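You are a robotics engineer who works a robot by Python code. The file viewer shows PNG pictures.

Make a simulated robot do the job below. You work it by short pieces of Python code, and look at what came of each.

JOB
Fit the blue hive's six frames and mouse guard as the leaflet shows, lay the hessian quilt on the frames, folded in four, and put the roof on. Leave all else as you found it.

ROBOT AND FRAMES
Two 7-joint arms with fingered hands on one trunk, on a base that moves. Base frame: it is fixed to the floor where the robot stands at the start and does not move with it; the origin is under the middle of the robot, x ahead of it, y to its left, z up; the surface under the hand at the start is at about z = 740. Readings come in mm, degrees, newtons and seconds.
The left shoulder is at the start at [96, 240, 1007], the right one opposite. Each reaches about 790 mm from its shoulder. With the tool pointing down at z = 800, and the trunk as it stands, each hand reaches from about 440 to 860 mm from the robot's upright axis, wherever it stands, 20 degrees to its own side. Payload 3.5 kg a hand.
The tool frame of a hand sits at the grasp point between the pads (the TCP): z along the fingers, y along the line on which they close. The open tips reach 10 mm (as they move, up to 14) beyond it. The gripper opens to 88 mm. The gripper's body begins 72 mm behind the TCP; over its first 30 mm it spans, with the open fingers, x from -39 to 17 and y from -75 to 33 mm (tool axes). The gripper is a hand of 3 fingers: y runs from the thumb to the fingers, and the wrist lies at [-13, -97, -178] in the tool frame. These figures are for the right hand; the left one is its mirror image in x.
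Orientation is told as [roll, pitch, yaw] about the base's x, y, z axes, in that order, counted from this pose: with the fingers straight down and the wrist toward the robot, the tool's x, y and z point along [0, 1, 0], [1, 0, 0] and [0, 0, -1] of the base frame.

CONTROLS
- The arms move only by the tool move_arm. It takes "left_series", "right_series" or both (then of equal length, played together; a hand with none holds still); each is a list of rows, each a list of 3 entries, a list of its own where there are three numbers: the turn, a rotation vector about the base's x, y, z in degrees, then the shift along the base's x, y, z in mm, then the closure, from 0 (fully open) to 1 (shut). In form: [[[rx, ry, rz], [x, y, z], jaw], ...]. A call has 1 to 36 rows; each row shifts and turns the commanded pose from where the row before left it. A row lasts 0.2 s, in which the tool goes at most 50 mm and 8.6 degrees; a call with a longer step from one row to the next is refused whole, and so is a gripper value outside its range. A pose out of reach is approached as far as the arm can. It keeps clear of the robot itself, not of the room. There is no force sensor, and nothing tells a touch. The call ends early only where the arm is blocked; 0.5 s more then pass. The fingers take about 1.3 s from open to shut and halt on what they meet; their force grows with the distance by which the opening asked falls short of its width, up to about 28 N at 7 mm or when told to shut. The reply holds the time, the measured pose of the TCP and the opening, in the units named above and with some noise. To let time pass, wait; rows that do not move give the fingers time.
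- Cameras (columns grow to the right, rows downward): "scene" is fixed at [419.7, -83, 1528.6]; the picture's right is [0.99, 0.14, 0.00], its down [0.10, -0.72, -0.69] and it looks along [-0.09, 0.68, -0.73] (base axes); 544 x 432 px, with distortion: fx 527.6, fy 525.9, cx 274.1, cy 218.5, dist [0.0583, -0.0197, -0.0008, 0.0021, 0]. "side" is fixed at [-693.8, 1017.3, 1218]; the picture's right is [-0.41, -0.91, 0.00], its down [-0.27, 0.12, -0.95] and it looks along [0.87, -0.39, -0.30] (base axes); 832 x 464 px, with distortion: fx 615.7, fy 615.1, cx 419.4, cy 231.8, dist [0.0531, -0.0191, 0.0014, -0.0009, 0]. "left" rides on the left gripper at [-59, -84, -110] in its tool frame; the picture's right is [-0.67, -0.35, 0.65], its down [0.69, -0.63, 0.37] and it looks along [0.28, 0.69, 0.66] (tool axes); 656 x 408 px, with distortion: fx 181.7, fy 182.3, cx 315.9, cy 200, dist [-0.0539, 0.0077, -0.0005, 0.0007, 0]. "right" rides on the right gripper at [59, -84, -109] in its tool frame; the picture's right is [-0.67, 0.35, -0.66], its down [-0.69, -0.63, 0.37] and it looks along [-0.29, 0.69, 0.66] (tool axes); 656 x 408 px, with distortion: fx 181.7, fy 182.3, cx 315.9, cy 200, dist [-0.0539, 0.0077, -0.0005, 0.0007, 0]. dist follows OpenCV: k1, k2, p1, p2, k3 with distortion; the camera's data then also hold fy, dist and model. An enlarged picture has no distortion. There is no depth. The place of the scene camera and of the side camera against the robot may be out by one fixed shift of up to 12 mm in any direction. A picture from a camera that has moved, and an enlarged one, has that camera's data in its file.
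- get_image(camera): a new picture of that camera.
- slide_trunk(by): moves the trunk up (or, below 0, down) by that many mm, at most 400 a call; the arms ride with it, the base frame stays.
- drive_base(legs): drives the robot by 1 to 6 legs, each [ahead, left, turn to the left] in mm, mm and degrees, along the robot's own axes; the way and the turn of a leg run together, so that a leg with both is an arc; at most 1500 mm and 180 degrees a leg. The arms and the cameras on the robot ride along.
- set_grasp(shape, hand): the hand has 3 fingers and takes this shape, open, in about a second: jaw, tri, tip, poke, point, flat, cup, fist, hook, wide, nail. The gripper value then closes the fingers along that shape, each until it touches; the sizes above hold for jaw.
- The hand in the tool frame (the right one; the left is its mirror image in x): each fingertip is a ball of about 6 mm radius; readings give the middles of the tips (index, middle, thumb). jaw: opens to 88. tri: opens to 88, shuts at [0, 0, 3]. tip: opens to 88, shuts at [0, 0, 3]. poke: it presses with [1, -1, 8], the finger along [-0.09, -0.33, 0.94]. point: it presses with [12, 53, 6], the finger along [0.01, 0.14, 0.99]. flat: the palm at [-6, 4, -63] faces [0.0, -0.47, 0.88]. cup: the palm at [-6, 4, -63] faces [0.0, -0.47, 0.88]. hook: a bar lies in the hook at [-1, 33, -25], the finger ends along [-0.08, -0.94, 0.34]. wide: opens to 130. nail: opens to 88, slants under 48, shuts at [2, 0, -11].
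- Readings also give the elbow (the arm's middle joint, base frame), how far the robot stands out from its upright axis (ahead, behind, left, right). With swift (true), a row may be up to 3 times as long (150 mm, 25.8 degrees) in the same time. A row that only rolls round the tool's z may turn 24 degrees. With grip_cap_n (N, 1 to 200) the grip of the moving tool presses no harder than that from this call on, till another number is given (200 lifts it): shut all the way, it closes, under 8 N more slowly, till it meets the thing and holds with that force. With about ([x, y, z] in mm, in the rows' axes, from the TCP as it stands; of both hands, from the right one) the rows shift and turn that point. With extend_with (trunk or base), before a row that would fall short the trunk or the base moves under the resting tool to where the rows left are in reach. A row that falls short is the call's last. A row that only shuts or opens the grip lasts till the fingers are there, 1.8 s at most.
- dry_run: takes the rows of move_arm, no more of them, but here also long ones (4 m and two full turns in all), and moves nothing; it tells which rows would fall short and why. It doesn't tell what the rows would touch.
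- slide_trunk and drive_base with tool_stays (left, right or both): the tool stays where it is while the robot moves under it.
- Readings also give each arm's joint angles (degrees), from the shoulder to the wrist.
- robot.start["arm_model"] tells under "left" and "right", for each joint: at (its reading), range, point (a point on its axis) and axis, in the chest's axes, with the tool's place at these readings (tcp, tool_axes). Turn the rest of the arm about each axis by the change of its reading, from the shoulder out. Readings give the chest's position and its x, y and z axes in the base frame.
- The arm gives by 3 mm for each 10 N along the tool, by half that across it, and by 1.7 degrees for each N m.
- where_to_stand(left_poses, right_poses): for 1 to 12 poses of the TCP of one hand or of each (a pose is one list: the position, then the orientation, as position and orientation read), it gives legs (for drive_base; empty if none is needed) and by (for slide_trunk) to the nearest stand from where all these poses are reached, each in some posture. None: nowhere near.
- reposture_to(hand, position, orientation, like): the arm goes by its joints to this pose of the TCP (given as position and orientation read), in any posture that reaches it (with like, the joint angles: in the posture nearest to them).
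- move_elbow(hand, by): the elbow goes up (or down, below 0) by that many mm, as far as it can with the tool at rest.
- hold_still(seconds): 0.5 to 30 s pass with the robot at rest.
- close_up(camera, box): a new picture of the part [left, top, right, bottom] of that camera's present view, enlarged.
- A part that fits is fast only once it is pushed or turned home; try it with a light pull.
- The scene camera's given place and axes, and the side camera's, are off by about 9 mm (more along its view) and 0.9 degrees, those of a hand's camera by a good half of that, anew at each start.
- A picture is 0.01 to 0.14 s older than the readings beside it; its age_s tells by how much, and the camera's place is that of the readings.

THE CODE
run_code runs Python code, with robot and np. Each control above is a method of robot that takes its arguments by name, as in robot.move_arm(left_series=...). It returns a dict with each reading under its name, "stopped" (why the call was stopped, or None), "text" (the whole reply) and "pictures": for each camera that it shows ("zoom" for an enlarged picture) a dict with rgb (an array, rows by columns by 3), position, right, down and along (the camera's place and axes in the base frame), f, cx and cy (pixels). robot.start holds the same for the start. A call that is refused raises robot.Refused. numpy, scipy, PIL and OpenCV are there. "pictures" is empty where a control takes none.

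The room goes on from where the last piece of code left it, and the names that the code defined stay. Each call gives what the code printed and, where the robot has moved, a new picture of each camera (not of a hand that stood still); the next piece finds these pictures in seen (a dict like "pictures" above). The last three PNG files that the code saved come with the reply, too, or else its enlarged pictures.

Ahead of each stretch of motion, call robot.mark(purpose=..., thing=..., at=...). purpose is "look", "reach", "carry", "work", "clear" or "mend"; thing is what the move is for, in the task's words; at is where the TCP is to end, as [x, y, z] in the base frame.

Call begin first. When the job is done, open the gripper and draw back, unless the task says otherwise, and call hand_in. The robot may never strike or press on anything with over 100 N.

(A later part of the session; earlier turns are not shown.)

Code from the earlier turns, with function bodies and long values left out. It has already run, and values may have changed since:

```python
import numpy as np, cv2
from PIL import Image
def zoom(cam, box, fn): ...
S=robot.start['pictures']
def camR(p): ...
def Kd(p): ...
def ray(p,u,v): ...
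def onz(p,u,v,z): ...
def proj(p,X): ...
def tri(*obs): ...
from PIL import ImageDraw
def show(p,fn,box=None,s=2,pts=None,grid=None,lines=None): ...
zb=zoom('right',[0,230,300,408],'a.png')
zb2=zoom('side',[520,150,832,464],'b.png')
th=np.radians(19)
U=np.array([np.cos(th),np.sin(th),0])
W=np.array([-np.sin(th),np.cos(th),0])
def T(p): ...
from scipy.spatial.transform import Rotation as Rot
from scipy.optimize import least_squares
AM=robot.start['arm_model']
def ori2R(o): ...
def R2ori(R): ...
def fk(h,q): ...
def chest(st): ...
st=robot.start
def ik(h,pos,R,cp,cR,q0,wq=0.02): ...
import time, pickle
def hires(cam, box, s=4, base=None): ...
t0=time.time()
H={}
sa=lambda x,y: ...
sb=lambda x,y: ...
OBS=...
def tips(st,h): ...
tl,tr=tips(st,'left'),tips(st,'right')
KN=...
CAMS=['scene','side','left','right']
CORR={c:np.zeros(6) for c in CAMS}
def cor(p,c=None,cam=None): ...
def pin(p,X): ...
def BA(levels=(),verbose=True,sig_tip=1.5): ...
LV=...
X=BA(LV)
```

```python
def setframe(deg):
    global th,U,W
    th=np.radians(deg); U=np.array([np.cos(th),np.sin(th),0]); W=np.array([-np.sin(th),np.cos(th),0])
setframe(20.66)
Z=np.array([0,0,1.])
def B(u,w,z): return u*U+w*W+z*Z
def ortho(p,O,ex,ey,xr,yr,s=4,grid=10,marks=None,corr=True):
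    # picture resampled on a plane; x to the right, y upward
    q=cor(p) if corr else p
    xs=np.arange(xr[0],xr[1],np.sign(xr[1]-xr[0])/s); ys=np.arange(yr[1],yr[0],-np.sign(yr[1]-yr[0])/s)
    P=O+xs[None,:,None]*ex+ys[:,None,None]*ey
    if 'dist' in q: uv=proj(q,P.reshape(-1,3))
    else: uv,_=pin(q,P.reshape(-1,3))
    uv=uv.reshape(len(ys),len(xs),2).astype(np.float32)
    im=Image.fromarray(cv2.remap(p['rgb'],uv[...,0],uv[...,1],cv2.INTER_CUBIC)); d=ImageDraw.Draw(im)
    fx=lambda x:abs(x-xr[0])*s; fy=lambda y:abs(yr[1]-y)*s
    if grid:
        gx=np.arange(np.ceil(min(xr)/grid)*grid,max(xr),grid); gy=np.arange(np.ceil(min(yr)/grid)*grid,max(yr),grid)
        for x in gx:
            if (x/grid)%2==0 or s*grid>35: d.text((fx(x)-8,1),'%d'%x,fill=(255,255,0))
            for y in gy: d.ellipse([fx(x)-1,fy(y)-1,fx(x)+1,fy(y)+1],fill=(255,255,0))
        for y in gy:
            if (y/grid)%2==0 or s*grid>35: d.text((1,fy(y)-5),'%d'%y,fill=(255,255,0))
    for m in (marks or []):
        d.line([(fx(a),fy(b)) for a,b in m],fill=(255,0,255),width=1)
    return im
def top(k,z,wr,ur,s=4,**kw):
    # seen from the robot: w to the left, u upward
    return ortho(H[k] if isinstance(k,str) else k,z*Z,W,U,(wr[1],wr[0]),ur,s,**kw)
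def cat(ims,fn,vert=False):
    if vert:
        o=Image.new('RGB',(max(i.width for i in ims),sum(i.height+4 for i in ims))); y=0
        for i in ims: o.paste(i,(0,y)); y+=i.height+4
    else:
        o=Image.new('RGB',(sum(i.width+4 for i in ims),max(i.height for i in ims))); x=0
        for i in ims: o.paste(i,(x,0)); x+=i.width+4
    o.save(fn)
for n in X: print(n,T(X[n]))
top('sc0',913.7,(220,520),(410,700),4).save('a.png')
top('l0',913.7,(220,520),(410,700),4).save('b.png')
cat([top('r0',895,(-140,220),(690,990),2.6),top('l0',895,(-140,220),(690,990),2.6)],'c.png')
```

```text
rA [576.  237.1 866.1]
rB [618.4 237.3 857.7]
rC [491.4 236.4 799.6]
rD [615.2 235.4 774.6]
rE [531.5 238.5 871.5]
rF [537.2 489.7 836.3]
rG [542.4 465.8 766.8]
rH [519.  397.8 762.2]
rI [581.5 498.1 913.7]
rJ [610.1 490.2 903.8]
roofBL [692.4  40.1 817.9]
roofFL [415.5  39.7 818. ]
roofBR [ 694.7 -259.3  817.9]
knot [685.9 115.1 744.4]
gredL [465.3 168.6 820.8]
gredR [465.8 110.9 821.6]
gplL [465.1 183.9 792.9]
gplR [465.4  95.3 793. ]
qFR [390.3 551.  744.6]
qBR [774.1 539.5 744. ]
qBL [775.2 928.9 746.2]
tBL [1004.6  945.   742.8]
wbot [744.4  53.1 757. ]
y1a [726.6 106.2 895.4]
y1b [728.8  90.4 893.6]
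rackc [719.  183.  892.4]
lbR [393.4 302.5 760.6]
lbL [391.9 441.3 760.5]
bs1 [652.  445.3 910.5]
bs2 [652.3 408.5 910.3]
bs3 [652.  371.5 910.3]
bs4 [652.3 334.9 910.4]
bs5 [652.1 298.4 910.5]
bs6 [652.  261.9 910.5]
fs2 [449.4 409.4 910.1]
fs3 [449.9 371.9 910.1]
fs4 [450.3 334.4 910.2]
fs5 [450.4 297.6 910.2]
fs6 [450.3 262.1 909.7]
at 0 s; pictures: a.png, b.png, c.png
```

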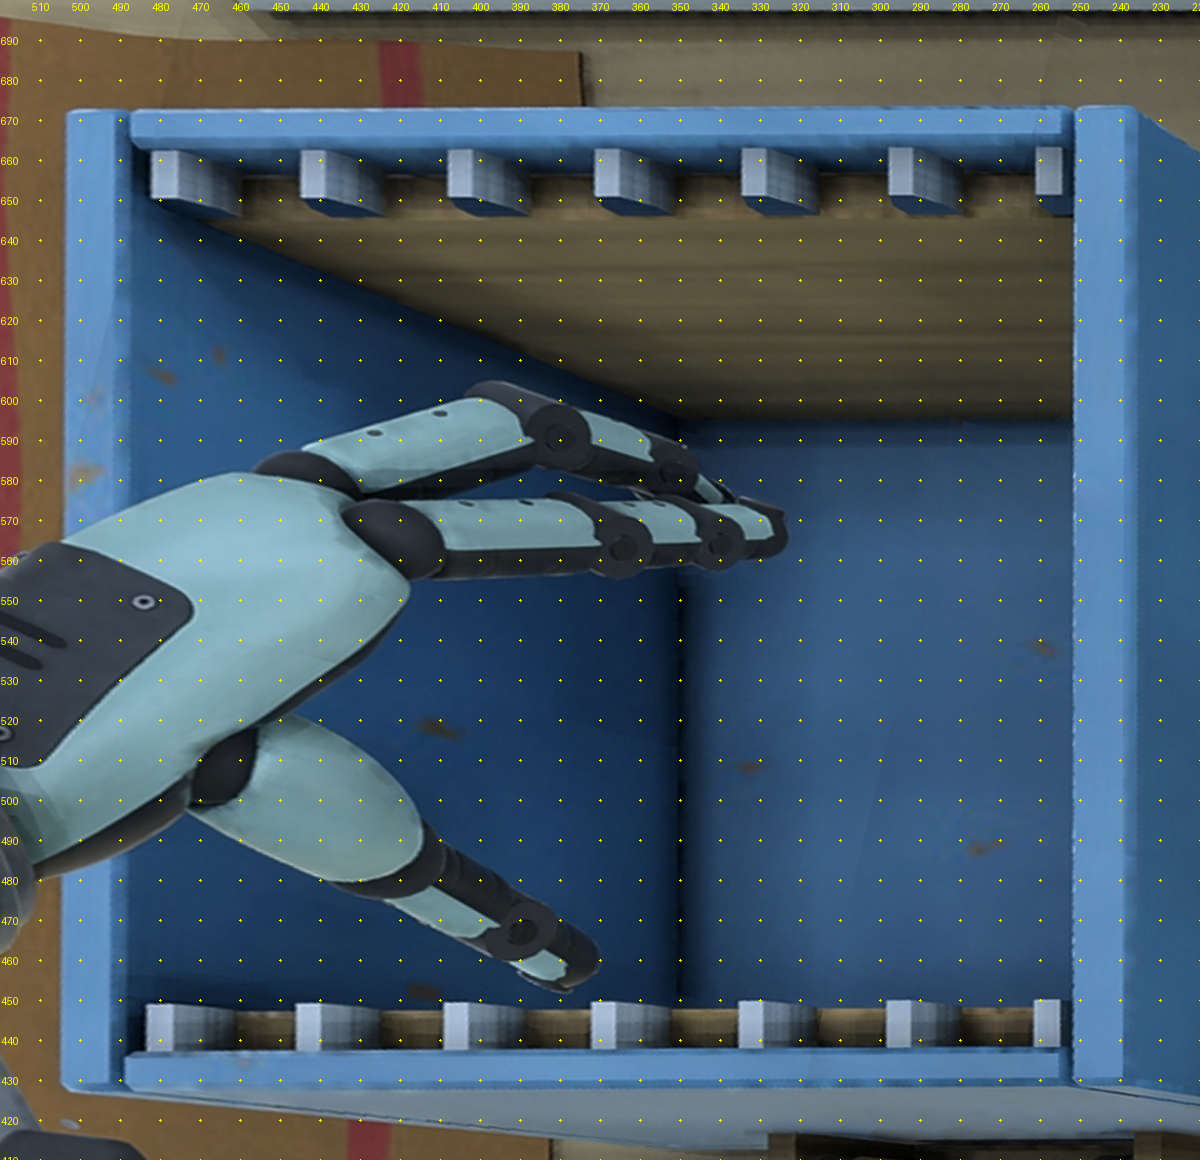

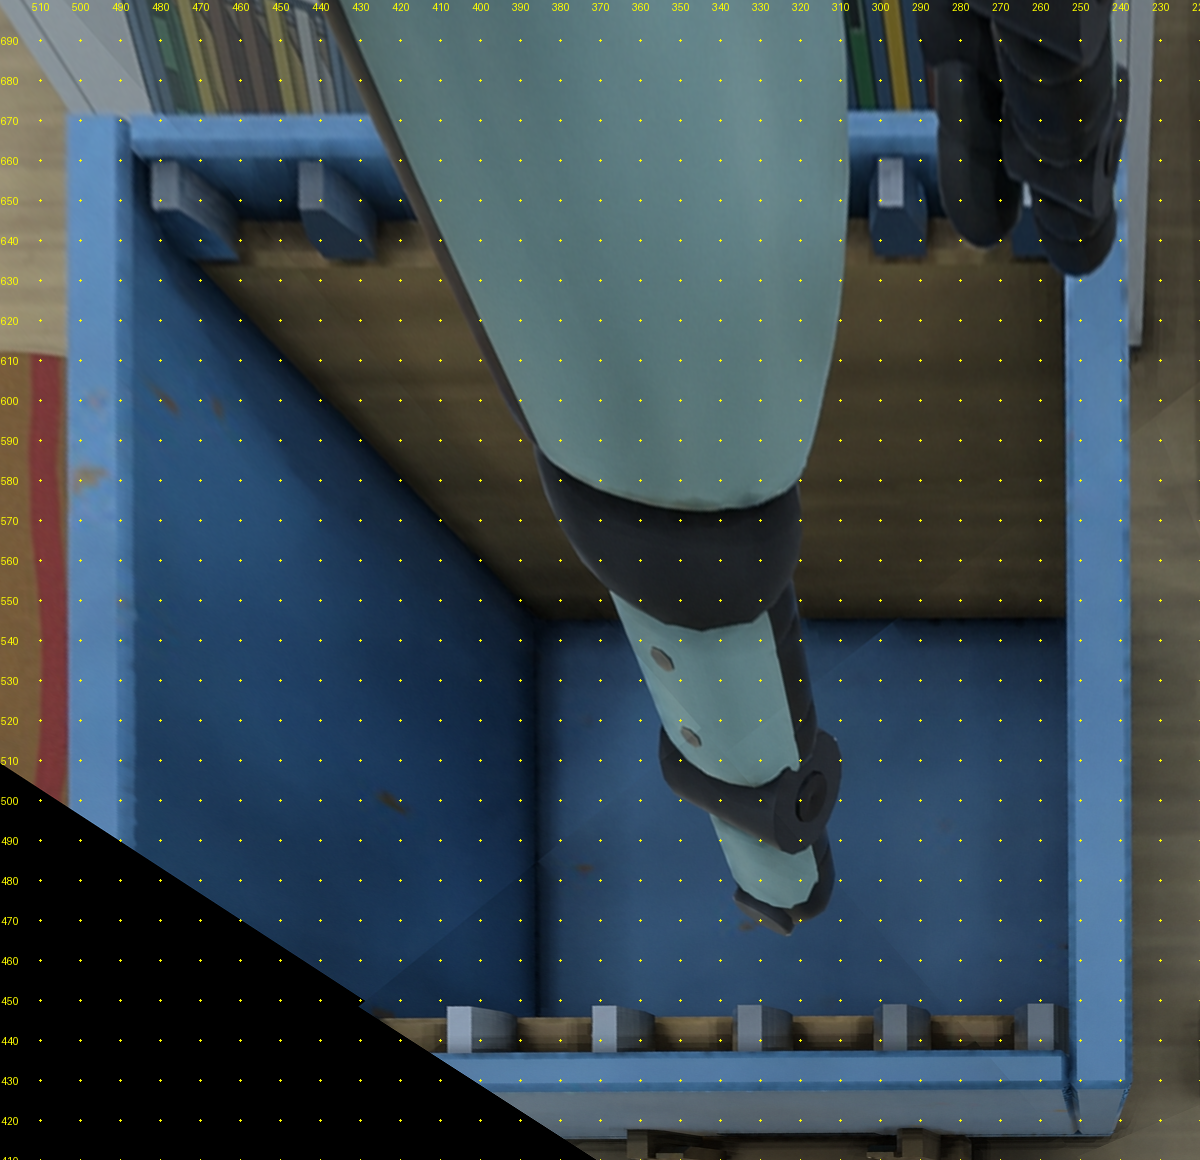

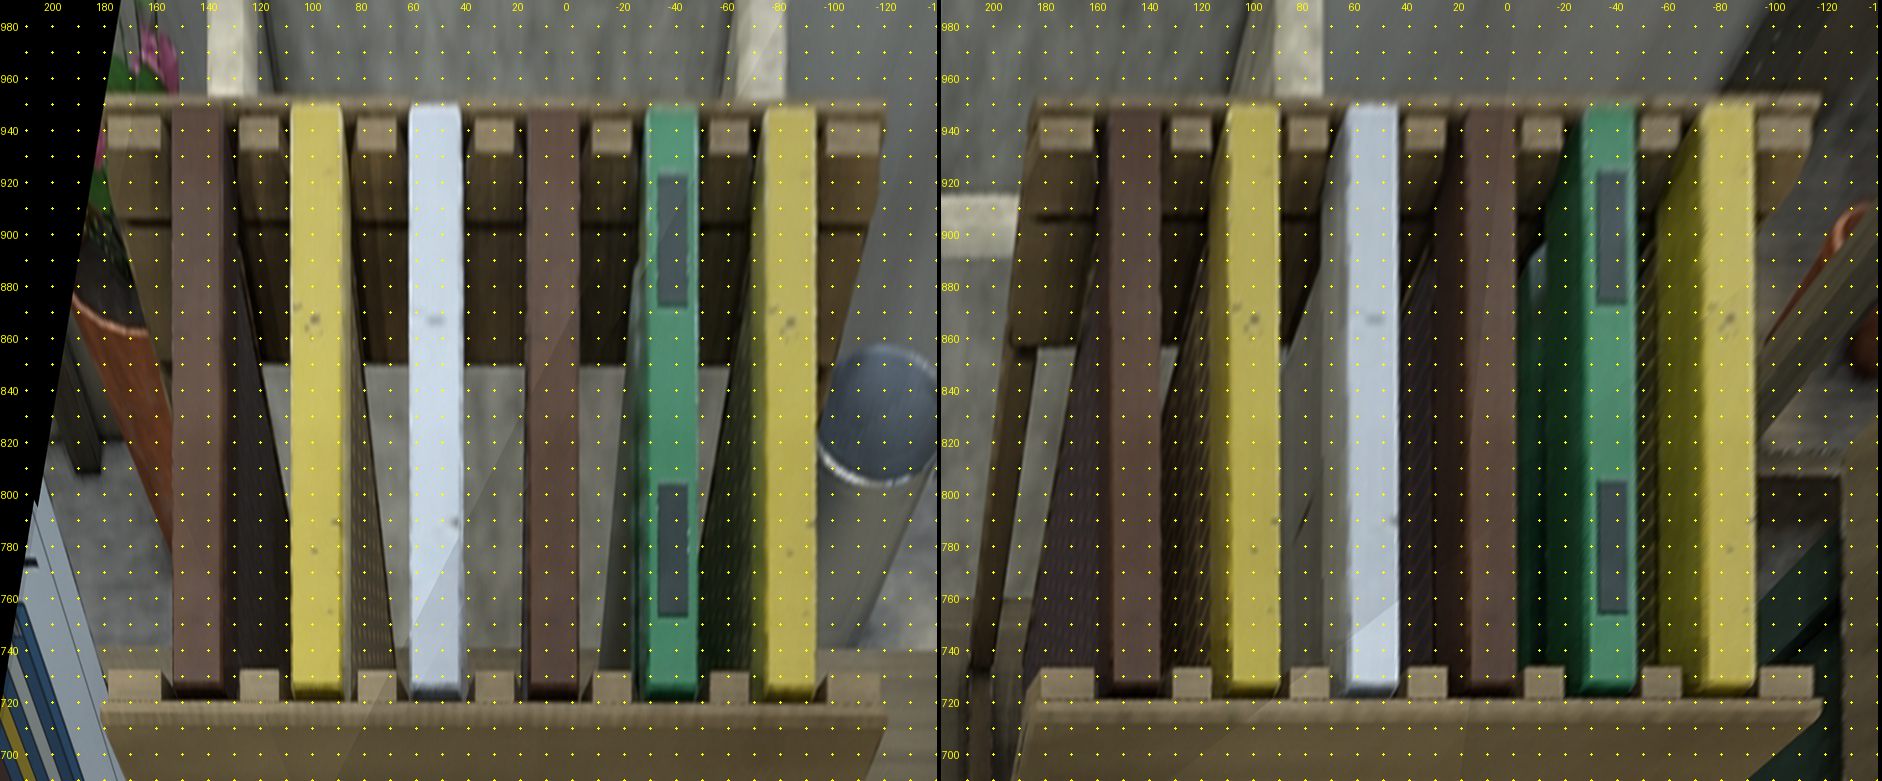

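```python
zb['cam']='right'; zb2['cam']='side'
for z in [735,750,765]:
    print(z,[onz(cor(zb),*q,z) for q in [(272,369),(160,380),(385,409)]],'\n   ',[onz(cor(zb2),*q,z) for q in [(541,184),(543,203),(565,174),(720,292),(815,318)]])
for q in [(5,945),(600,1038),(1060,1110)]: print('edge',T(onz(cor(H['r0']),*q,744)))
for q in [(42,270),(212,1250)]: print('edge sc',T(onz(cor(H['sc0']),*q,744)))
print('table FL',T(onz(cor(H['sd0']),*sb(567,810),744)),'FR',T(onz(cor(H['sd0']),*sa(1785,512),744)))
print('leaflet bottom L',T(tri((cor(H['sc0']),803,371),(cor(H['sd0']),*sb(740,236)))[0]))
print('leaflet bottom R',T(onz(cor(H['r0']),662,256,744)))
for k in S: S[k]['cam']=k
print('leaflet top L',T(tri((cor(S['scene']),470,49),(cor(S['side']),196,149))[0]))
print('leaflet top R',T(tri((cor(H['l0']),180,550),(cor(S['side']),355,131))[0]))
print('quilt FL',T(onz(cor(H['sd0']),*sb(557,761),745)))
print('handle',T(tri((cor(H['l0']),1016,255),(cor(H['r0']),1060,686))[0]),T(tri((cor(H['l0']),1142,44),(cor(H['r0']),1203,767))[0]))
```

```text
735 [array([216. ,  78.7, 735. ]), array([201.4, 120.8, 735. ]), array([216.3,   5.6, 735. ])] 
    [array([259.8,  67.9, 735. ]), array([201.8, 118.7, 735. ]), array([277.6,   3.9, 735. ]), array([-81.1, 126.5, 735. ]), array([-162.5,   86. ,  735. ])]
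750 [array([219.7,  81.2, 750. ]), array([205.6, 121.7, 750. ]), array([220.,  11., 750.])] 
    [array([230.5,  97.5, 750. ]), array([174.3, 146.7, 750. ]), array([247.8,  35.5, 750. ]), array([-99.9, 154.3, 750. ]), array([-178.8,  115.1,  750. ])]
765 [array([223.4,  83.7, 765. ]), array([209.9, 122.6, 765. ]), array([223.7,  16.3, 765. ])] 
    [array([201.2, 127.1, 765. ]), array([146.7, 174.7, 765. ]), array([217.9,  67.1, 765. ]), array([-118.7,  182.1,  765. ]), array([-195. ,  144.1,  765. ])]
edge [367.6 178.1 744. ]
edge [369.7  38.9 744. ]
edge [ 372.8 -172.7  744. ]
edge sc [365.9 844.7 744. ]
edge sc [365.4 176.  744. ]
table FL [362.9 948.  744. ] FR [ 360.2 -275.2  744. ]
leaflet bottom L [788.5 640.  745.7]
leaflet bottom R [794.4 224.9 744. ]
leaflet top L [ 937.2  639.3 1005.9]
leaflet top R [ 936.7  224.8 1004.2]
quilt FL [390.6 938.5 745. ]
handle [554.8 -59.9 858.1] [ 551.5 -155.6  862.1]
at 0 s; pictures: none, as the robot has not moved
```

```python
cp0=np.array(st['chest position'])-np.array([-3.8,1.6,0]); cR0=np.array(st['chest axes']).T
def Rz(a): return Rot.from_euler('z',a,degrees=True).as_matrix()
def Rax(ax,a): return Rot.from_rotvec(np.array(ax)*np.radians(a)).as_matrix()
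TH=20.66
def Rframe(tilt): return Rax(W,-tilt)@ori2R([0,0,TH+90])
print(Rframe(10)[:,2]@U)
def chest_at(u,w,hd): return B(u,w,0)+Rz(TH+hd)@cp0, Rz(TH+hd)@cR0
keys=[(837,-84,888),(837,-84,1062),(837,144,1062),(837,144,888),(550,278,1062),(550,278,900),(550,462,1062),(550,462,900)]
q0=np.array(st['right_joint angles'])
for hd,u in [(0,125),(20,112),(30,110),(45,116),(55,122)]:
  for tilt in [0,10,20]:
    best=None
    for w in [40,80,120,160,200,240]:
        c,R=chest_at(u,w,hd); res=[]
        for k in keys:
            # shoulder to wrist distance
            sh=c+R@np.array([37,-238,2.]); wr=B(*k)+Rframe(tilt)@np.array([-13,-97,-178.]); res.append(np.linalg.norm(wr-sh))
        res=np.array(res)
        if best is None or res.max()<best[1].max(): best=(w,res)
    print(hd,tilt,best)
m=AM['right']
for e in [2,10,20,30,45,60,144]:
    q=q0.copy(); q[3]=e; p,R,pts=fk('right',q); print(e,np.linalg.norm(pts[5]-pts[1]))
```

```text
0.17364817766693033
0 0 (160, array([628.7, 668.5, 672.1, 632.4, 480.8, 425.5, 600.1, 556.8]))
0 10 (160, array([598.1, 639.7, 643.4, 602.1, 459.8, 401.8, 583.4, 538.9]))
0 20 (160, array([567.6, 609.7, 613.5, 571.8, 437.4, 378.6, 566. , 521.8]))
20 0 (120, array([570.4, 614. , 613.7, 570.1, 434.2, 372.1, 559.8, 513.1]))
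20 10 (120, array([540.1, 585.9, 585.6, 539.7, 415.5, 350.3, 545.4, 497.5]))
20 20 (120, array([509.8, 556.3, 555.9, 509.5, 395.4, 329.1, 530.3, 482.8]))
30 0 (80, array([542.5, 588.2, 590. , 544.4, 421. , 356.6, 551.4, 504. ]))
30 10 (80, array([512.2, 560.3, 562.1, 514.3, 403.8, 336.3, 538.4, 489.8]))
30 20 (80, array([481.9, 530.8, 532.8, 484.1, 385.3, 316.9, 524.7, 476.7]))
45 0 (40, array([510.3, 558.7, 552.3, 503.3, 388.1, 317.1, 519.7, 469. ]))
45 10 (40, array([480.5, 531.4, 524.7, 473.1, 372.6, 298.1, 508.2, 456.4]))
45 20 (40, array([450.6, 502.6, 495.5, 442.7, 355.7, 280.2, 495.9, 444.9]))
55 0 (40, array([506.2, 554.9, 530. , 478.7, 353.8, 274. , 478. , 422.4]))
55 10 (40, array([477.3, 528.5, 502.3, 448. , 338.3, 254. , 466.6, 409.6]))
55 20 (40, array([448.5, 500.6, 472.8, 417.2, 321.4, 235. , 454.5, 398.2]))
2 587.8288810787708
10 589.718597867355
20 588.0434338957906
30 581.8958897351562
45 564.4006622946315
60 537.2560041877313
144 236.82409880546646
at 0 s; pictures: none, as the robot has not moved
```

```python
cur=dict(robot.start)
def pose(h,s=None):
    s=s or cur; return np.array(s[h+'_position'],float), ori2R(s[h+'_orientation'])
def rows_between(p0,Ra,p1,Rb,j,n=1):
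    rv=np.degrees(Rot.from_matrix(Rb@Ra.T).as_rotvec())/n; d=(np.array(p1)-p0)/n
    return [[rv.tolist(),d.tolist(),float(j)] for _ in range(n)]
def emul(h,stand,seq):
    u,w,hd=stand; x,y,a=cur['robot x, y, heading']
    Rr=Rz(a)@Rz(TH+hd).T; f=lambda p:Rr@(np.array(p)-B(u,w,0))+np.array([x,y,0])
    p,R=pose(h); rows=[]
    for q,Rq in seq:
        rows+=rows_between(p,R,f(q),Rr@Rq,0.5); p,R=f(q),Rr@Rq
    return robot.dry_run(**{h+'_series':rows})['text']
for stand,tilt in [((105,50,45),0),((100,60,40),8)]:
    Rf=Rframe(tilt)
    seq=[(B(550,280,1000),Rf),(B(837,98,960),Rf),(B(837,98,888),Rf),(B(837,98,1062),Rf),(B(550,425,1062),Rf),(B(550,425,900),Rf),(B(837,-84,960),Rf),(B(837,-84,888),Rf),(B(837,-84,1062),Rf),(B(550,278,1062),Rf),(B(550,278,900),Rf),(B(837,144,1062),Rf),(B(550,462,1062),Rf),(B(550,462,900),Rf)]
    print(stand,tilt,emul('right',stand,seq))
```

```text
(105, 50, 45) 0 right hand would fall short: row 1, 2, 3, 4, 5, 6, 7, 8, 9, 10, 11, 12, 13, 14 (row 1: joint 7 at its end (1 is at the shoulder); short by 9.0 mm and 2.0 degrees; another posture of the arm reaches the last pose; with extend_with the robot looks for a place from which the rows are in reach)
right fingertips at the last pose, as now bent (base frame): [[632.0, 14.0, 899.0], [643.0, 5.0, 898.0], [566.0, -59.0, 900.0]]
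(100, 60, 40) 8 right hand would fall short: row 1, 2, 3, 4, 5, 6, 7, 8, 9, 10, 11, 12, 13, 14 (row 1: joint 7 at its end (1 is at the shoulder); short by 5.0 mm and 1.0 degrees; another posture of the arm reaches the last pose; with extend_with the robot looks for a place from which the rows are in reach)
right fingertips at the last pose, as now bent (base frame): [[626.0, 59.0, 899.0], [637.0, 51.0, 900.0], [566.0, -20.0, 900.0]]
at 0 s; pictures: scene, side
```

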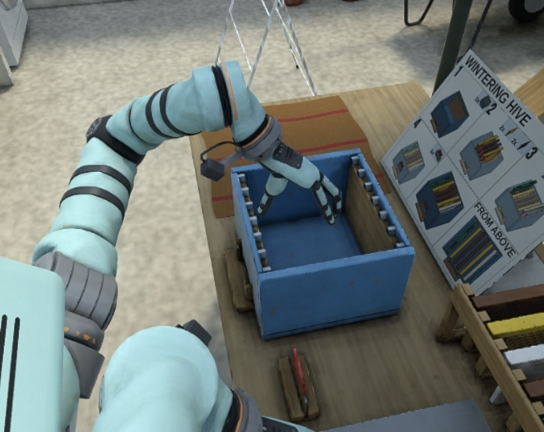

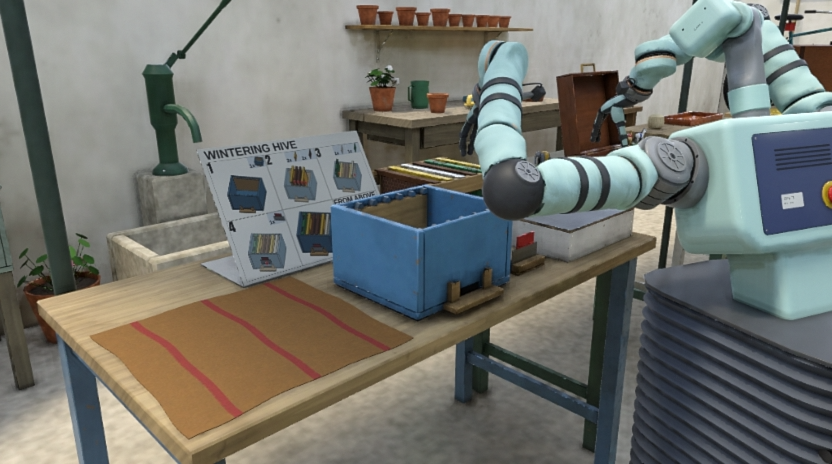

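```python
def fkfast(h):
    m=AM[h]; A=np.array(m['axis'],float); A/=np.linalg.norm(A,axis=1)[:,None]; P=np.array(m['point'],float); at=np.array(m['at'])
    Ks=[np.array([[0,-a[2],a[1]],[a[2],0,-a[0]],[-a[1],a[0],0]]) for a in A]; K2=[k@k for k in Ks]
    u,s,vt=np.linalg.svd(np.array(m['tool_axes']).T); TA=u@vt; tcp=np.array(m['tcp'],float)
    def f(q):
        R=np.eye(3); t=np.zeros(3); pts=np.zeros((7,3)); ax=np.zeros((7,3)); d=np.radians(q-at)
        for i in range(7):
            pts[i]=R@P[i]+t; ax[i]=R@A[i]
            Ri=np.eye(3)+np.sin(d[i])*Ks[i]+(1-np.cos(d[i]))*K2[i]
            t=R@(P[i]-Ri@P[i])+t; R=R@Ri
        return R@tcp+t,R@TA,pts,ax
    return f
FK={h:fkfast(h) for h in AM}
def ik(h,pos,R,c,cR,q0,it=60,center=0.0):
    rg=np.array(AM[h]['range']); lo,hi=rg[:,0]+2,rg[:,1]-2; pl=cR.T@(np.array(pos)-c); Rl=cR.T@R; q=np.clip(np.array(q0,float),lo,hi)
    for k in range(it):
        p,Rq,pts,ax=FK[h](q); e=np.r_[pl-p,200*cv2.Rodrigues(Rl@Rq.T)[0][:,0]]
        if np.linalg.norm(e)<0.05 and not center: break
        J=np.r_[np.cross(ax,p-pts).T,200*ax.T]
        act=np.ones(7)
        for _ in range(3):
            Ja=J*act; Ji=Ja.T@np.linalg.inv(Ja@Ja.T+25*np.eye(6)); dq=np.degrees(Ji@e)
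            if center and k<it-6:
                s=(q-(lo+hi)/2)/((hi-lo)/2); dq+=(np.eye(7)-Ji@Ja)@(-center*s**5)*act
            bad=((q<=lo)&(dq<0))|((q>=hi)&(dq>0))
            if not bad.any(): break
            act[bad]=0
        dq*=min(1,15/np.abs(dq).max()); q=np.clip(q+dq,lo,hi)
    p,Rq,pts,ax=FK[h](q); e=np.r_[pl-p,200*cv2.Rodrigues(Rl@Rq.T)[0][:,0]]
    return q,np.linalg.norm(e),pts@cR.T+c
rng=np.random.default_rng(0)
def sols(h,pos,R,c,cR,n=40):
    rg=np.array(AM[h]['range']); out=[]
    for _ in range(n):
        q,e,pts=ik(h,pos,R,c,cR,rng.uniform(rg[:,0],rg[:,1]))
        if e<1 and all(np.abs(q-o[0]).max()>20 for o in out): out.append((q,pts))
    return sorted(out,key=lambda o:(np.sign(o[0][5]),o[1][3][2]))
c,R=chest_at(105,50,45)
for k in [(837,-84,888),(837,-84,1062),(837,144,1062),(550,278,900),(550,462,1062)]:
    print(k)
    for q,pts in sols('right',B(*k),Rframe(0),c,R): print('   ',np.round(q),T(pts[3]))
```

```text
(837, -84, 888)
    [  30.   68.   50.   69.  150. -162.   10.] [ 609.1 -178.5  908.7]
    [ 168.  128. -142.   68.  153. -103.  -40.] [ 570.  -238.1 1032.7]
    [-23.  96.  40.  66. 162. -97. -43.] [ 570.9 -248.3 1047.7]
    [ 146.  122. -133.   69.  162.  -94.  -48.] [ 568.1 -238.4 1066.5]
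    [  28.  122.  -49.   69. -162.  -83.  -71.] [ 572.6 -200.9 1139.1]
    [ 143.   68.  131.   69.  -87. -104. -101.] [ 624.7  -40.2 1176.2]
    [ 156.   77.  138.   68. -111.  -92.  -98.] [ 607.9  -88.9 1190.9]
    [  24.   71.   47.   69. -155.  147.   58.] [ 602.3 -196.3  920.4]
    [   5.   83.   39.   68. -111.  117.   77.] [ 582.6 -239.   977.2]
    [-12.  92.  38.  67. -87. 103.  79.] [ 573.6 -249.2 1024.6]
    [ 168.  128. -142.   68.  -92.  103.   76.] [ 570.1 -238.  1032.8]
    [109.  53. 108.  70.  30. 162. -31.] [ 658.    33.2 1068.4]
    [-64. 103.  65.  64. -58.  88.  73.] [ 568.9 -235.6 1092.1]
    [127.  60. 121.  70.  36. 125.  -3.] [ 643.4    6.7 1135. ]
(837, -84, 1062)
    [  19.  122.   -9.   44. -162. -122.  -34.] [ 576.4 -184.  1150.8]
    [  48.  106.   -1.   47. -113.  140.   62.] [ 600.4 -192.9 1097.4]
    [  72.  110.  -34.   48. -100.  133.   65.] [ 592.8 -196.1 1112.1]
    [ 115.  111.  -76.   50. -101.  132.   65.] [ 591.5 -197.7 1114.9]
    [ -64.  112.  105.   41. -106.  134.   63.] [ 590.8 -190.3 1115.5]
    [ 154.  111. -113.   50. -104.  132.   65.] [ 590.8 -197.7 1116.4]
    [ -4. 113.  37.  42. -95. 132.  64.] [ 589.3 -191.7 1118.7]
    [ 17. 123. -12.  44. -62. 121.  61.] [ 574.9 -180.8 1155.9]
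    [142.  62. 101.  51.   9. 162. -12.] [ 616.9  -19.8 1190.8]
    [-17. 145. -52.  41.  -1. 131.  29.] [ 579.7  -93.9 1193.9]
    [153.  65. 112.  50.  11. 140.   9.] [ 600.2  -40.7 1214.1]
(837, 144, 1062)
    [  88.   79.  -19.   59.  143. -130.   10.] [ 659.6  -73.6 1061.2]
    [ 114.   91.  -72.   60.  157. -106.   -9.] [ 637.7 -105.3 1119.6]
    [ -56.  133.   94.   45.  162. -107.  -15.] [ 619.   -84.1 1129.6]
    [ 129.   92.  -94.   61.  162. -101.  -15.] [ 629.3 -107.7 1139.5]
    [ 131.   33.   97.   61.   -5. -157.  -32.] [ 588.4  132.8 1156.1]
    [ -23.  144.   17.   46. -153.  -95.  -37.] [ 587.7  -59.4 1188.5]
    [ 148.   39.  123.   60.  -62. -121.  -59.] [ 566.8   93.5 1219.2]
    [ 156.   47.  139.   60.  -89. -105.  -63.] [ 562.4   52.2 1243.5]
    [  87.   75.   -9.   59. -144.  138.   90.] [ 663.3  -59.7 1049. ]
    [  95.   86.  -38.   59. -112.  119.  101.] [ 651.6  -91.3 1084.4]
    [118.  91. -78.  60. -88. 105. 104.] [ 635.5 -106.2 1125.1]
    [-59. 133.  99.  45. -90. 108.  97.] [ 620.7  -83.5 1125.5]
    [-44. 134.  70.  45. -71. 102.  96.] [ 611.7  -83.7 1146. ]
    [130.  33.  95.  61.  38. 162.   8.] [ 590.7  133.9 1150.4]
    [-22. 145.  14.  46. -28.  95.  84.] [ 586.3  -56.5 1190.6]
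(550, 278, 900)
    [  58.   35.   -0.  130.  127. -153.   78.] [603.   35.1 833.6]
    [ 93.  86. -60. 132. 104. -67.  48.] [ 654.9  -90.9 1068.8]
    [120.  89. -92. 133. 102. -53.  44.] [ 640.5  -91.8 1122.4]
    [-41. 132.  68. 124. 109. -45.  36.] [ 609.8  -93.7 1147.1]
    [ 162.  -21.  144.  131.  -40. -103.  -84.] [ 295.5  242.7 1163.8]
    [-10. 145.  31. 125. 125. -23.  18.] [ 560.9  -69.1 1218.9]
    [ 162.   77. -144.  131.  102.  -26.   36.] [ 592.5  -67.  1219.5]
    [  62.   60.  -16.  131. -139.  109.  169.] [653.5 -42.4 921.8]
    [  90.   85.  -56.  132. -114.   69. -170.] [ 656.6  -89.8 1060.3]
    [ -56.  131.   84.  124. -101.   52. -169.] [ 620.   -96.8 1122.6]
    [163. -20. 145. 131.  76. 101.  32.] [ 296.8  240.4 1169. ]
    [ -16.  141.   38.  125.  -76.   29. -170.] [ 575.4  -77.5 1202.2]
(550, 462, 1062)
    [ 100.   20.   -8.   80.  108. -147.   65.] [ 567.2  202.1 1003.1]
    [164. -15. 138.  80. -57. -98. -37.] [ 313.3  230.1 1193.2]
    [140.  53. -94.  81. 135. -69.  31.] [ 589.2   81.9 1198.9]
    [ 159.   46. -128.   80.  162.  -51.    9.] [ 528.9   80.5 1260.7]
    [100.  17.  -5.  79. 162. 152. 121.] [559.5 208.6 998.8]
    [ 104.   32.  -24.   80. -159.  127.  148.] [ 599.8  167.8 1034.2]
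    [160. -18. 131.  80.  66. 104.  80.] [ 312.1  240.6 1174.5]
    [ 155.   49. -120.   81.  -56.   55.  166.] [ 546.5   78.4 1247.4]
at 0 s; pictures: none, as the robot has not moved
```

```python
from scipy.spatial.transform import Slerp
def track(h,q,c,cR,seq,step=40,center=6,it=14):
    rg=np.array(AM[h]['range']); p,R,_,_=FK[h](np.array(q,float)); p=cR@p+c; R=cR@R; log=[]
    for p1,R1 in seq:
        rv=Rot.from_matrix(R1@R.T).as_rotvec(); n=int(max(1,np.ceil(np.linalg.norm(p1-p)/step),np.ceil(np.degrees(np.linalg.norm(rv))/8))); emax=0
        for i in range(1,n+1):
            q,e,pts=ik(h,p+(p1-p)*i/n,Rot.from_rotvec(rv*i/n).as_matrix()@R,c,cR,q,it=it,center=center); emax=max(emax,e)
        p,R=p1,R1; log.append((q.copy(),emax,pts[3],np.minimum(q-rg[:,0],rg[:,1]-q)))
    return log
KP=[(700,150,1000),(837,98,888),(837,98,1062),(550,425,1062),(550,425,900),(837,-84,888),(837,-84,1062),(550,278,1062),(550,278,900),(837,144,1062),(550,462,1062),(550,462,900)]
t0=time.time()
for br,qs in [('cur',q0),('neg',np.array([114,91,-72,60,157,-106,-9.]))]:
  for hd,u in [(25,104),(35,102),(45,106)]:
    for w in [50,110,170]:
      for tilt in [0,12]:
        c,R=chest_at(u,w,hd); lg=track('right',qs,c,R,[(B(*k),Rframe(tilt)) for k in KP])[1:]
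        mg=np.array([l[3] for l in lg])
        print(br,hd,w,tilt,'err',np.round([l[1] for l in lg]).astype(int).tolist(),'marg',np.round(mg.min(0)).astype(int).tolist())
print(time.time()-t0)
```

```text
cur 25 50 0 err [147, 146, 268, 127, 146, 194, 180, 66, 167, 284, 143] marg [2, 49, 2, 32, 45, 104, 2]
cur 25 50 12 err [167, 149, 200, 74, 113, 172, 159, 42, 130, 237, 101] marg [2, 41, 2, 25, 37, 103, 2]
cur 25 110 0 err [157, 157, 180, 98, 161, 217, 205, 59, 151, 215, 72] marg [2, 42, 2, 21, 41, 99, 2]
cur 25 110 12 err [83, 132, 189, 42, 121, 22, 91, 77, 125, 216, 47] marg [2, 53, 2, 17, 2, 60, 2]
cur 25 170 0 err [126, 173, 175, 82, 158, 31, 173, 213, 197, 129, 185] marg [4, 23, 2, 2, 6, 2, 2]
cur 25 170 12 err [96, 149, 136, 55, 130, 14, 103, 92, 137, 203, 35] marg [2, 56, 2, 7, 2, 53, 2]
cur 35 50 0 err [121, 151, 211, 81, 137, 0, 79, 77, 59, 165, 270] marg [2, 2, 2, 19, 2, 38, 2]
cur 35 50 12 err [79, 130, 118, 38, 99, 0, 95, 90, 214, 235, 199] marg [3, 2, 2, 25, 2, 68, 2]
cur 35 110 0 err [122, 171, 156, 60, 114, 12, 57, 56, 39, 142, 194] marg [2, 2, 2, 14, 2, 30, 2]
cur 35 110 12 err [116, 151, 138, 37, 93, 0, 78, 74, 241, 276, 189] marg [2, 2, 2, 14, 2, 58, 2]
cur 35 170 0 err [222, 260, 292, 77, 135, 44, 317, 364, 326, 441, 485] marg [2, 2, 54, 2, 2, 2, 2]
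cur 35 170 12 err [141, 0, 104, 99, 75, 0, 67, 65, 202, 218, 104] marg [7, 2, 54, 4, 2, 42, 2]
cur 45 50 0 err [158, 221, 262, 107, 143, 0, 62, 60, 37, 131, 151] marg [3, 2, 53, 13, 2, 43, 2]
cur 45 50 12 err [113, 0, 125, 101, 70, 0, 86, 81, 196, 226, 141] marg [3, 2, 55, 13, 2, 66, 2]
cur 45 110 0 err [188, 227, 240, 56, 136, 0, 53, 52, 28, 104, 99] marg [3, 2, 56, 6, 2, 24, 2]
cur 45 110 12 err [138, 0, 105, 99, 57, 0, 81, 77, 197, 205, 78] marg [2, 2, 47, 2, 2, 54, 2]
cur 45 170 0 err [204, 0, 69, 67, 36, 14, 51, 53, 29, 81, 77] marg [23, 2, 79, 2, 2, 12, 5]
cur 45 170 12 err [127, 178, 167, 37, 88, 0, 81, 82, 46, 99, 93] marg [2, 2, 57, 2, 2, 38, 2]
neg 25 50 0 err [0, 0, 0, 0, 0, 0, 0, 0, 0, 0, 0] marg [45, 30, 93, 13, 8, 20, 127]
code17:28: RuntimeWarning: divide by zero encountered in scalar divide
  dq*=min(1,15/np.abs(dq).max()); q=np.clip(q+dq,lo,hi)
neg 25 50 12 err [0, 0, 0, 0, 0, 0, 0, 0, 0, 0, 0] marg [44, 34, 87, 27, 19, 38, 123]
neg 25 110 0 err [0, 0, 0, 0, 0, 0, 0, 0, 0, 0, 0] marg [51, 45, 95, 22, 2, 10, 126]
neg 25 110 12 err [0, 0, 0, 0, 0, 0, 0, 0, 0, 0, 0] marg [47, 47, 86, 16, 14, 31, 123]
neg 25 170 0 err [0, 0, 0, 0, 0, 49, 175, 210, 195, 89, 113] marg [31, 19, 88, 2, 2, 2, 127]
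neg 25 170 12 err [0, 0, 0, 0, 0, 0, 0, 0, 0, 0, 0] marg [49, 59, 86, 7, 10, 22, 124]
neg 35 50 0 err [0, 0, 0, 0, 0, 4, 0, 0, 0, 0, 0] marg [52, 50, 94, 22, 2, 9, 120]
neg 35 50 12 err [0, 0, 0, 0, 0, 0, 0, 0, 0, 0, 0] marg [48, 37, 79, 17, 2, 53, 111]
neg 35 110 0 err [0, 0, 0, 0, 0, 16, 22, 0, 0, 0, 0] marg [54, 59, 93, 13, 2, 2, 121]
neg 35 110 12 err [0, 0, 0, 0, 0, 8, 0, 0, 0, 0, 0] marg [14, 32, 9, 6, 2, 54, 106]
neg 35 170 0 err [0, 0, 0, 0, 28, 43, 32, 0, 0, 0, 0] marg [2, 29, 2, 5, 2, 34, 115]
neg 35 170 12 err [0, 0, 0, 0, 2, 13, 2, 5, 0, 0, 0] marg [2, 28, 2, 2, 2, 17, 103]
neg 45 50 0 err [0, 0, 0, 0, 0, 15, 8, 0, 0, 0, 0] marg [2, 25, 15, 11, 2, 35, 122]
neg 45 50 12 err [0, 0, 0, 0, 0, 0, 0, 0, 0, 0, 0] marg [44, 20, 39, 6, 3, 49, 110]
neg 45 110 0 err [0, 5, 0, 0, 0, 22, 18, 0, 0, 0, 0] marg [2, 21, 13, 3, 2, 24, 117]
neg 45 110 12 err [0, 0, 0, 0, 0, 0, 0, 9, 0, 0, 0] marg [27, 16, 31, 2, 2, 22, 100]
neg 45 170 0 err [0, 11, 2, 0, 0, 34, 35, 6, 11, 2, 0] marg [2, 2, 9, 2, 2, 15, 121]
neg 45 170 12 err [0, 0, 0, 0, 0, 0, 2, 27, 11, 0, 0] marg [2, 2, 27, 2, 2, 11, 108]
45.34631299972534
at 0 s; pictures: none, as the robot has not moved
```

```python
def RframeL(tilt): return Rax(W,-tilt)@ori2R([0,0,TH-90])
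qL=np.array(st['left_joint angles'])
t0=time.time()
for hd,u in [(-5,115),(-12,110),(-20.7,106),(-30,104)]:
    for w in [-40,20,80,140]:
      for tilt in [0,10]:
        c,R=chest_at(u,w,hd); lg=track('left',qL,c,R,[(B(*k),RframeL(tilt)) for k in KP])[1:]
        mg=np.array([l[3] for l in lg])
        print(hd,w,tilt,'err',np.round([l[1] for l in lg]).astype(int).tolist(),'marg',np.round(mg.min(0)).astype(int).tolist())
print(time.time()-t0)
```

```text
-5 -40 0 err [91, 101, 84, 73, 25, 50, 215, 219, 187, 146, 144] marg [2, 2, 42, 2, 2, 2, 113]
-5 -40 10 err [73, 83, 66, 54, 0, 23, 216, 224, 196, 139, 139] marg [2, 2, 69, 2, 2, 2, 104]
-5 20 0 err [115, 120, 93, 64, 36, 65, 52, 41, 32, 116, 109] marg [2, 2, 40, 18, 2, 28, 111]
-5 20 10 err [96, 112, 76, 42, 9, 40, 27, 12, 2, 170, 172] marg [2, 2, 57, 2, 2, 2, 113]
-5 80 0 err [166, 148, 116, 62, 61, 87, 54, 16, 36, 102, 94] marg [2, 2, 37, 19, 2, 30, 108]
-5 80 10 err [131, 219, 179, 31, 34, 65, 32, 0, 6, 83, 65] marg [2, 2, 49, 2, 2, 44, 120]
-5 140 0 err [188, 173, 143, 38, 296, 421, 415, 0, 150, 122, 47] marg [2, 2, 27, 23, 2, 63, 126]
-5 140 10 err [234, 268, 229, 17, 59, 89, 56, 0, 14, 56, 41] marg [2, 2, 33, 9, 2, 50, 130]
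-12 -40 0 err [53, 65, 88, 77, 26, 25, 230, 233, 200, 150, 148] marg [2, 2, 43, 2, 2, 2, 118]
-12 -40 10 err [32, 45, 141, 79, 0, 1, 42, 32, 38, 96, 85] marg [2, 2, 48, 10, 2, 37, 111]
-12 20 0 err [69, 79, 80, 68, 12, 37, 241, 247, 214, 181, 181] marg [2, 2, 41, 2, 2, 2, 118]
-12 20 10 err [50, 113, 68, 59, 0, 19, 26, 14, 48, 125, 66] marg [2, 2, 41, 18, 2, 52, 114]
-12 80 0 err [94, 102, 74, 57, 199, 329, 297, 19, 84, 76, 64] marg [2, 2, 31, 20, 2, 54, 116]
-12 80 10 err [77, 97, 57, 41, 189, 303, 273, 0, 66, 62, 53] marg [2, 2, 30, 13, 2, 50, 120]
-12 140 0 err [142, 128, 100, 44, 242, 356, 335, 0, 108, 81, 52] marg [2, 2, 29, 18, 2, 55, 113]
-12 140 10 err [109, 189, 148, 21, 234, 377, 351, 0, 134, 103, 32] marg [2, 2, 46, 10, 2, 61, 126]
-20.7 -40 0 err [0, 0, 115, 82, 32, 1, 77, 72, 13, 146, 146] marg [2, 25, 30, 2, 2, 2, 105]
-20.7 -40 10 err [16, 12, 96, 99, 13, 0, 52, 54, 7, 102, 107] marg [2, 2, 38, 24, 2, 24, 114]
-20.7 20 0 err [31, 38, 111, 104, 18, 14, 259, 265, 231, 182, 182] marg [2, 2, 36, 2, 2, 2, 121]
-20.7 20 10 err [10, 17, 72, 80, 0, 0, 38, 29, 10, 91, 91] marg [2, 2, 40, 16, 2, 34, 117]
-20.7 80 0 err [40, 53, 89, 86, 133, 238, 209, 29, 41, 84, 71] marg [2, 2, 32, 16, 2, 45, 125]
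-20.7 80 10 err [21, 65, 69, 60, 122, 203, 164, 6, 21, 80, 75] marg [2, 2, 45, 9, 2, 42, 120]
-20.7 140 0 err [64, 131, 67, 59, 175, 288, 261, 9, 57, 86, 80] marg [2, 2, 29, 12, 2, 50, 127]
-20.7 140 10 err [48, 65, 47, 38, 165, 281, 254, 0, 40, 60, 62] marg [2, 2, 41, 5, 2, 51, 126]
-30 -40 0 err [0, 0, 104, 89, 43, 0, 98, 93, 28, 107, 92] marg [2, 67, 39, 30, 2, 2, 110]
-30 -40 10 err [0, 0, 85, 73, 24, 0, 95, 98, 69, 112, 76] marg [2, 2, 41, 31, 2, 34, 101]
-30 20 0 err [24, 21, 97, 83, 26, 0, 81, 82, 2, 100, 87] marg [2, 2, 33, 21, 2, 20, 116]
-30 20 10 err [3, 0, 78, 66, 4, 0, 72, 82, 46, 121, 119] marg [2, 2, 40, 20, 2, 31, 116]
-30 80 0 err [20, 16, 97, 75, 101, 80, 68, 57, 9, 94, 80] marg [2, 2, 35, 13, 2, 39, 125]
-30 80 10 err [0, 0, 70, 63, 54, 85, 49, 28, 0, 75, 62] marg [2, 2, 31, 8, 2, 54, 119]
-30 140 0 err [17, 27, 78, 64, 105, 192, 159, 23, 15, 98, 91] marg [2, 2, 34, 8, 2, 54, 126]
-30 140 10 err [0, 15, 68, 63, 93, 183, 146, 0, 0, 66, 58] marg [2, 2, 28, 2, 2, 56, 124]
39.950624227523804
at 0 s; pictures: none, as the robot has not moved
```

```python
qN=np.array([114,91,-72,60,157,-106,-9.])
for hd,u in [(10,112),(18,106),(25,103)]:
    for w in [40,80,120]:
      for tilt in [0,6]:
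        c,R=chest_at(u,w,hd); lg=track('right',qN,c,R,[(B(*k),Rframe(tilt)) for k in KP])[1:]
        mg=np.array([l[3] for l in lg])
        print(hd,w,tilt,'err',np.round([l[1] for l in lg]).astype(int).tolist(),'marg',np.round(mg.min(0)).astype(int).tolist())
c,R=chest_at(103,80,25); lg=track('right',qN,c,R,[(B(*k),Rframe(6)) for k in KP])
for k,l in zip(KP,lg): print(k,np.round(l[0]),T(l[2]))
```

```text
10 40 0 err [3, 39, 26, 13, 70, 27, 75, 98, 90, 45, 44] marg [25, 2, 58, 2, 8, 28, 128]
10 40 6 err [0, 20, 17, 23, 81, 25, 84, 106, 98, 36, 39] marg [24, 2, 64, 2, 17, 30, 123]
10 80 0 err [0, 27, 25, 37, 84, 33, 91, 120, 109, 30, 15] marg [26, 2, 70, 2, 20, 28, 127]
10 80 6 err [0, 13, 0, 0, 0, 2, 0, 0, 23, 17, 24] marg [26, 2, 52, 2, 5, 27, 134]
10 120 0 err [0, 21, 43, 61, 98, 39, 108, 140, 128, 16, 0] marg [26, 5, 100, 2, 42, 22, 125]
10 120 6 err [0, 6, 51, 68, 109, 19, 116, 149, 138, 34, 46] marg [24, 2, 111, 2, 44, 25, 120]
18 40 0 err [0, 13, 29, 36, 92, 26, 96, 122, 113, 15, 13] marg [29, 5, 113, 2, 43, 19, 131]
18 40 6 err [0, 0, 0, 0, 0, 0, 0, 0, 10, 20, 19] marg [28, 4, 90, 2, 22, 30, 131]
18 80 0 err [0, 6, 47, 60, 106, 23, 113, 143, 133, 0, 0] marg [29, 9, 102, 2, 39, 7, 129]
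18 80 6 err [0, 0, 0, 0, 0, 0, 0, 0, 0, 0, 0] marg [43, 26, 91, 17, 18, 25, 130]
18 120 0 err [0, 0, 0, 0, 0, 60, 0, 0, 8, 0, 0] marg [49, 34, 95, 9, 24, 2, 130]
18 120 6 err [0, 0, 0, 0, 0, 0, 0, 0, 0, 0, 0] marg [47, 36, 92, 25, 17, 20, 130]
25 40 0 err [0, 0, 0, 0, 0, 0, 0, 0, 4, 0, 0] marg [43, 27, 93, 17, 10, 21, 127]
25 40 6 err [0, 0, 0, 0, 0, 0, 0, 0, 0, 0, 0] marg [43, 29, 90, 32, 15, 30, 126]
25 80 0 err [0, 0, 0, 0, 0, 0, 0, 0, 0, 0, 0] marg [49, 38, 94, 26, 5, 15, 127]
25 80 6 err [0, 0, 0, 0, 0, 0, 0, 0, 0, 0, 0] marg [48, 40, 91, 25, 11, 26, 126]
25 120 0 err [0, 0, 0, 0, 0, 0, 3, 0, 0, 0, 0] marg [52, 47, 94, 15, 4, 6, 127]
25 120 6 err [0, 0, 0, 0, 0, 0, 0, 0, 0, 0, 0] marg [50, 49, 90, 18, 8, 20, 127]
(700, 150, 1000) [ 99.  77. -52.  99. 133. -86.   7.] [ 594.3 -196.1 1075.6]
(837, 98, 888) [ 82.  65. -40.  68. 128. -91. -21.] [ 610.2 -168.2  994.5]
(837, 98, 1062) [ 106.   59.  -35.   48.  136. -121.   -7.] [ 616.5 -107.7 1082.9]
(550, 425, 1062) [120.  25. -49.  72. 113. -99.  39.] [ 570.7   77.1 1102.9]
(550, 425, 900) [101.  25. -55.  87.  93. -86.  39.] [593.4  56.6 998.2]
(837, -84, 888) [  61.   77.  -16.   65.  139. -107.  -31.] [ 566.3 -254.7  982. ]
(837, -84, 1062) [  99.   76.  -30.   45.  153. -138.  -11.] [ 590.9 -199.7 1083.4]
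(550, 278, 1062) [116.  53. -50. 105. 126. -97.  46.] [ 610.5  -67.8 1112.8]
(550, 278, 900) [ 96.  53. -56. 119. 100. -82.  46.] [ 624.8  -87.7 1016.4]
(837, 144, 1062) [ 110.   53.  -39.   43.  132. -117.   -8.] [ 616.1  -73.7 1092.5]
(550, 462, 1062) [122.  17. -47.  60. 109. -99.  34.] [ 545.2  113.  1102.2]
(550, 462, 900) [103.  17. -54.  76.  91. -86.  35.] [573.4  91.  997. ]
at 0 s; pictures: none, as the robot has not moved
```

```python
def upd(r,quiet=False):
    global cur
    for k,v in r.items():
        if k not in('pictures','text'): cur[k]=v
    if not quiet:
        print('stopped:',r.get('stopped'),'t',r.get('time'))
        for h in('left','right'):
            if h+'_position' in r: print(h,'T',T(r[h+'_position']),'ori',r[h+'_orientation'],'gap',r[h+'_finger_gap'],'q',r[h+'_joint angles'],'elb',T(r[h+'_elbow']))
        x,y,a=cur['robot x, y, heading']; print('base',T([x,y,0])[:2],round(a-TH,1),'chest',T(cur['chest position']),cur['chest axes'][0],cur['trunk travel left (down, up)'])
    return r
def leg_to(u,w,hd):
    x,y,a=cur['robot x, y, heading']; d=B(u,w,0)-np.array([x,y,0]); dt=TH+hd-a
    s=1 if abs(dt)<1e-3 else np.sin(np.radians(dt/2))/np.radians(dt/2)
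    v=Rz(-(a+dt/2))@d/s
    return [round(float(v[0]),1),round(float(v[1]),1),round(float(dt),2)]
robot.mark(purpose='reach',thing='yellow frame',at=B(837,98,888).tolist())
lg=leg_to(62,50,24); print(lg)
r=upd(robot.drive_base(legs=[lg])); print(r['text'])
```

```text
[68.0, 46.5, 44.76]
stopped: None t 3.5
left T [ 219.7  587.9 1006.1] ori [-0.1, 0.2, 44.9] gap 88.0 q [-25.9, 82.0, 84.8, 126.6, 133.9, -111.1, 62.3] elb [-109.6  561.  1016.3]
right T [ 394.9  283.1 1006.7] ori [0.1, 0.2, 45.1] gap 87.6 q [149.9, 34.9, -82.8, 112.8, -117.9, 104.9, -103.2] elb [ 467.8   -5.8 1239.2]
base [62.4 45.3] 24.1 chest [ 126.1   77.6 1015.1] [0.6701, 0.6705, -0.3184] [-105.0, 350.0]
time: 3.5
left_position: [-1.8, 627.6, 1006.1]
left_orientation: [-0.1, 0.2, 44.9]
left_finger_gap: 88.0
left_shape: jaw
left_fingertips: [[-6.2, 49.7, 1.8], [8.8, 49.6, 2.6], [0.1, -49.8, 0.1]]
left_joint angles: [-25.9, 82.0, 84.8, 126.6, 133.9, -111.1, 62.3]
left_elbow: [-300.5, 486.3, 1016.3]
right_position: [269.6, 404.2, 1006.7]
right_orientation: [0.1, 0.2, 45.1]
right_finger_gap: 87.6
right_shape: jaw
right_fingertips: [[5.1, 49.8, 1.9], [-8.3, 49.8, 3.1], [0.3, -50.8, 2.0]]
right_joint angles: [149.9, 34.9, -82.8, 112.8, -117.9, 104.9, -103.2]
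right_elbow: [439.8, 159.6, 1239.2]
trunk travel left (down, up): [-105.0, 350.0]
robot x, y, heading: [42.4, 64.4, 44.8]
stands out: [462.0, 262.0, 608.0, 293.0]
chest position: [90.6, 117.1, 1015.1]
chest axes: [[0.6701, 0.6705, -0.3184], [-0.7078, 0.7064, -0.0023], [0.2234, 0.2269, 0.948]]
at 3 s; pictures: scene, right, left, side
```

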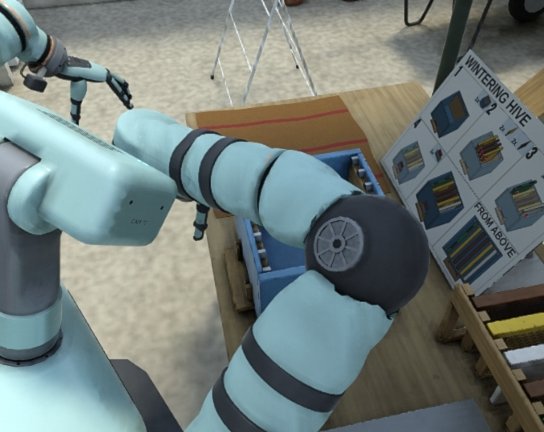

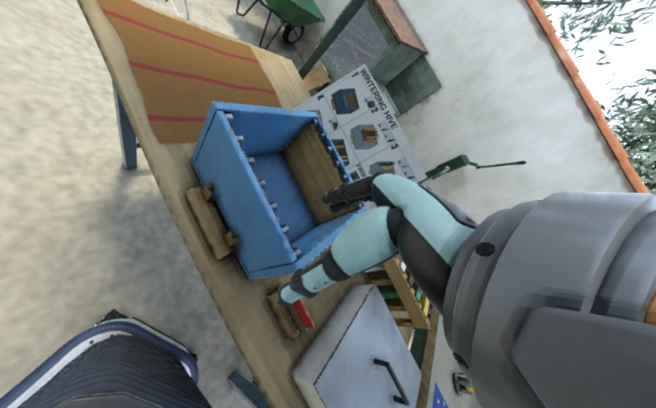

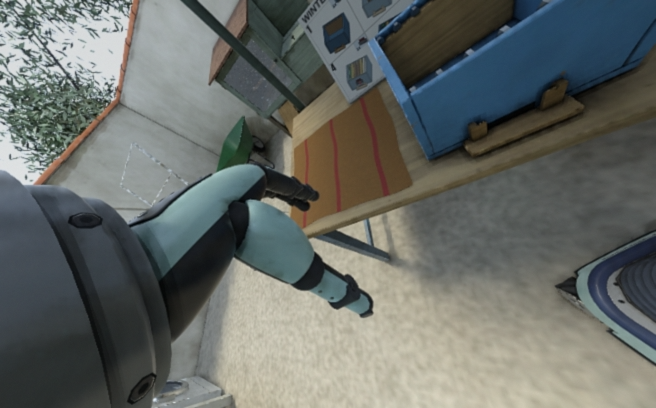

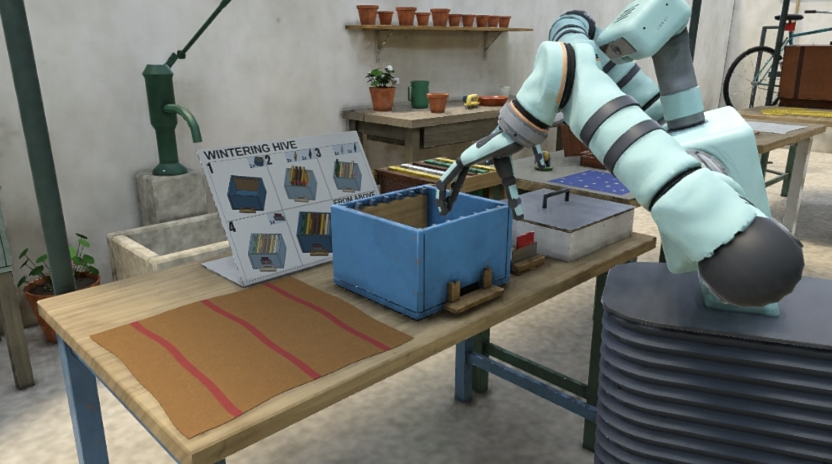

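```python
ST={'0':dict(robot.start),'1':dict(cur)}
H['r1']=hires('right',[80,0,440,408],4)
H['l1']=hires('left',[280,0,656,250],4)
H['sd1']=hires('side',[410,120,650,260],4)
Image.fromarray(H['r1']['rgb']).save('a.png');Image.fromarray(H['l1']['rgb']).save('b.png');Image.fromarray(H['sd1']['rgb']).save('c.png')
for k in ['r1','l1','sd1']: print(H[k]['rgb'].shape,H[k]['position'],H[k]['spread'])
```

```text
(1801, 1615, 3) [ 169.8  386.9 1115.7] [0. 0. 0.]
(1112, 1656, 3) [ -18.8  527.6 1117.8] [0. 0. 0.]
(560, 969, 3) [-693.8 1017.3 1218. ] [0. 0. 0.]
at 3 s; pictures: a.png, b.png, c.png
```

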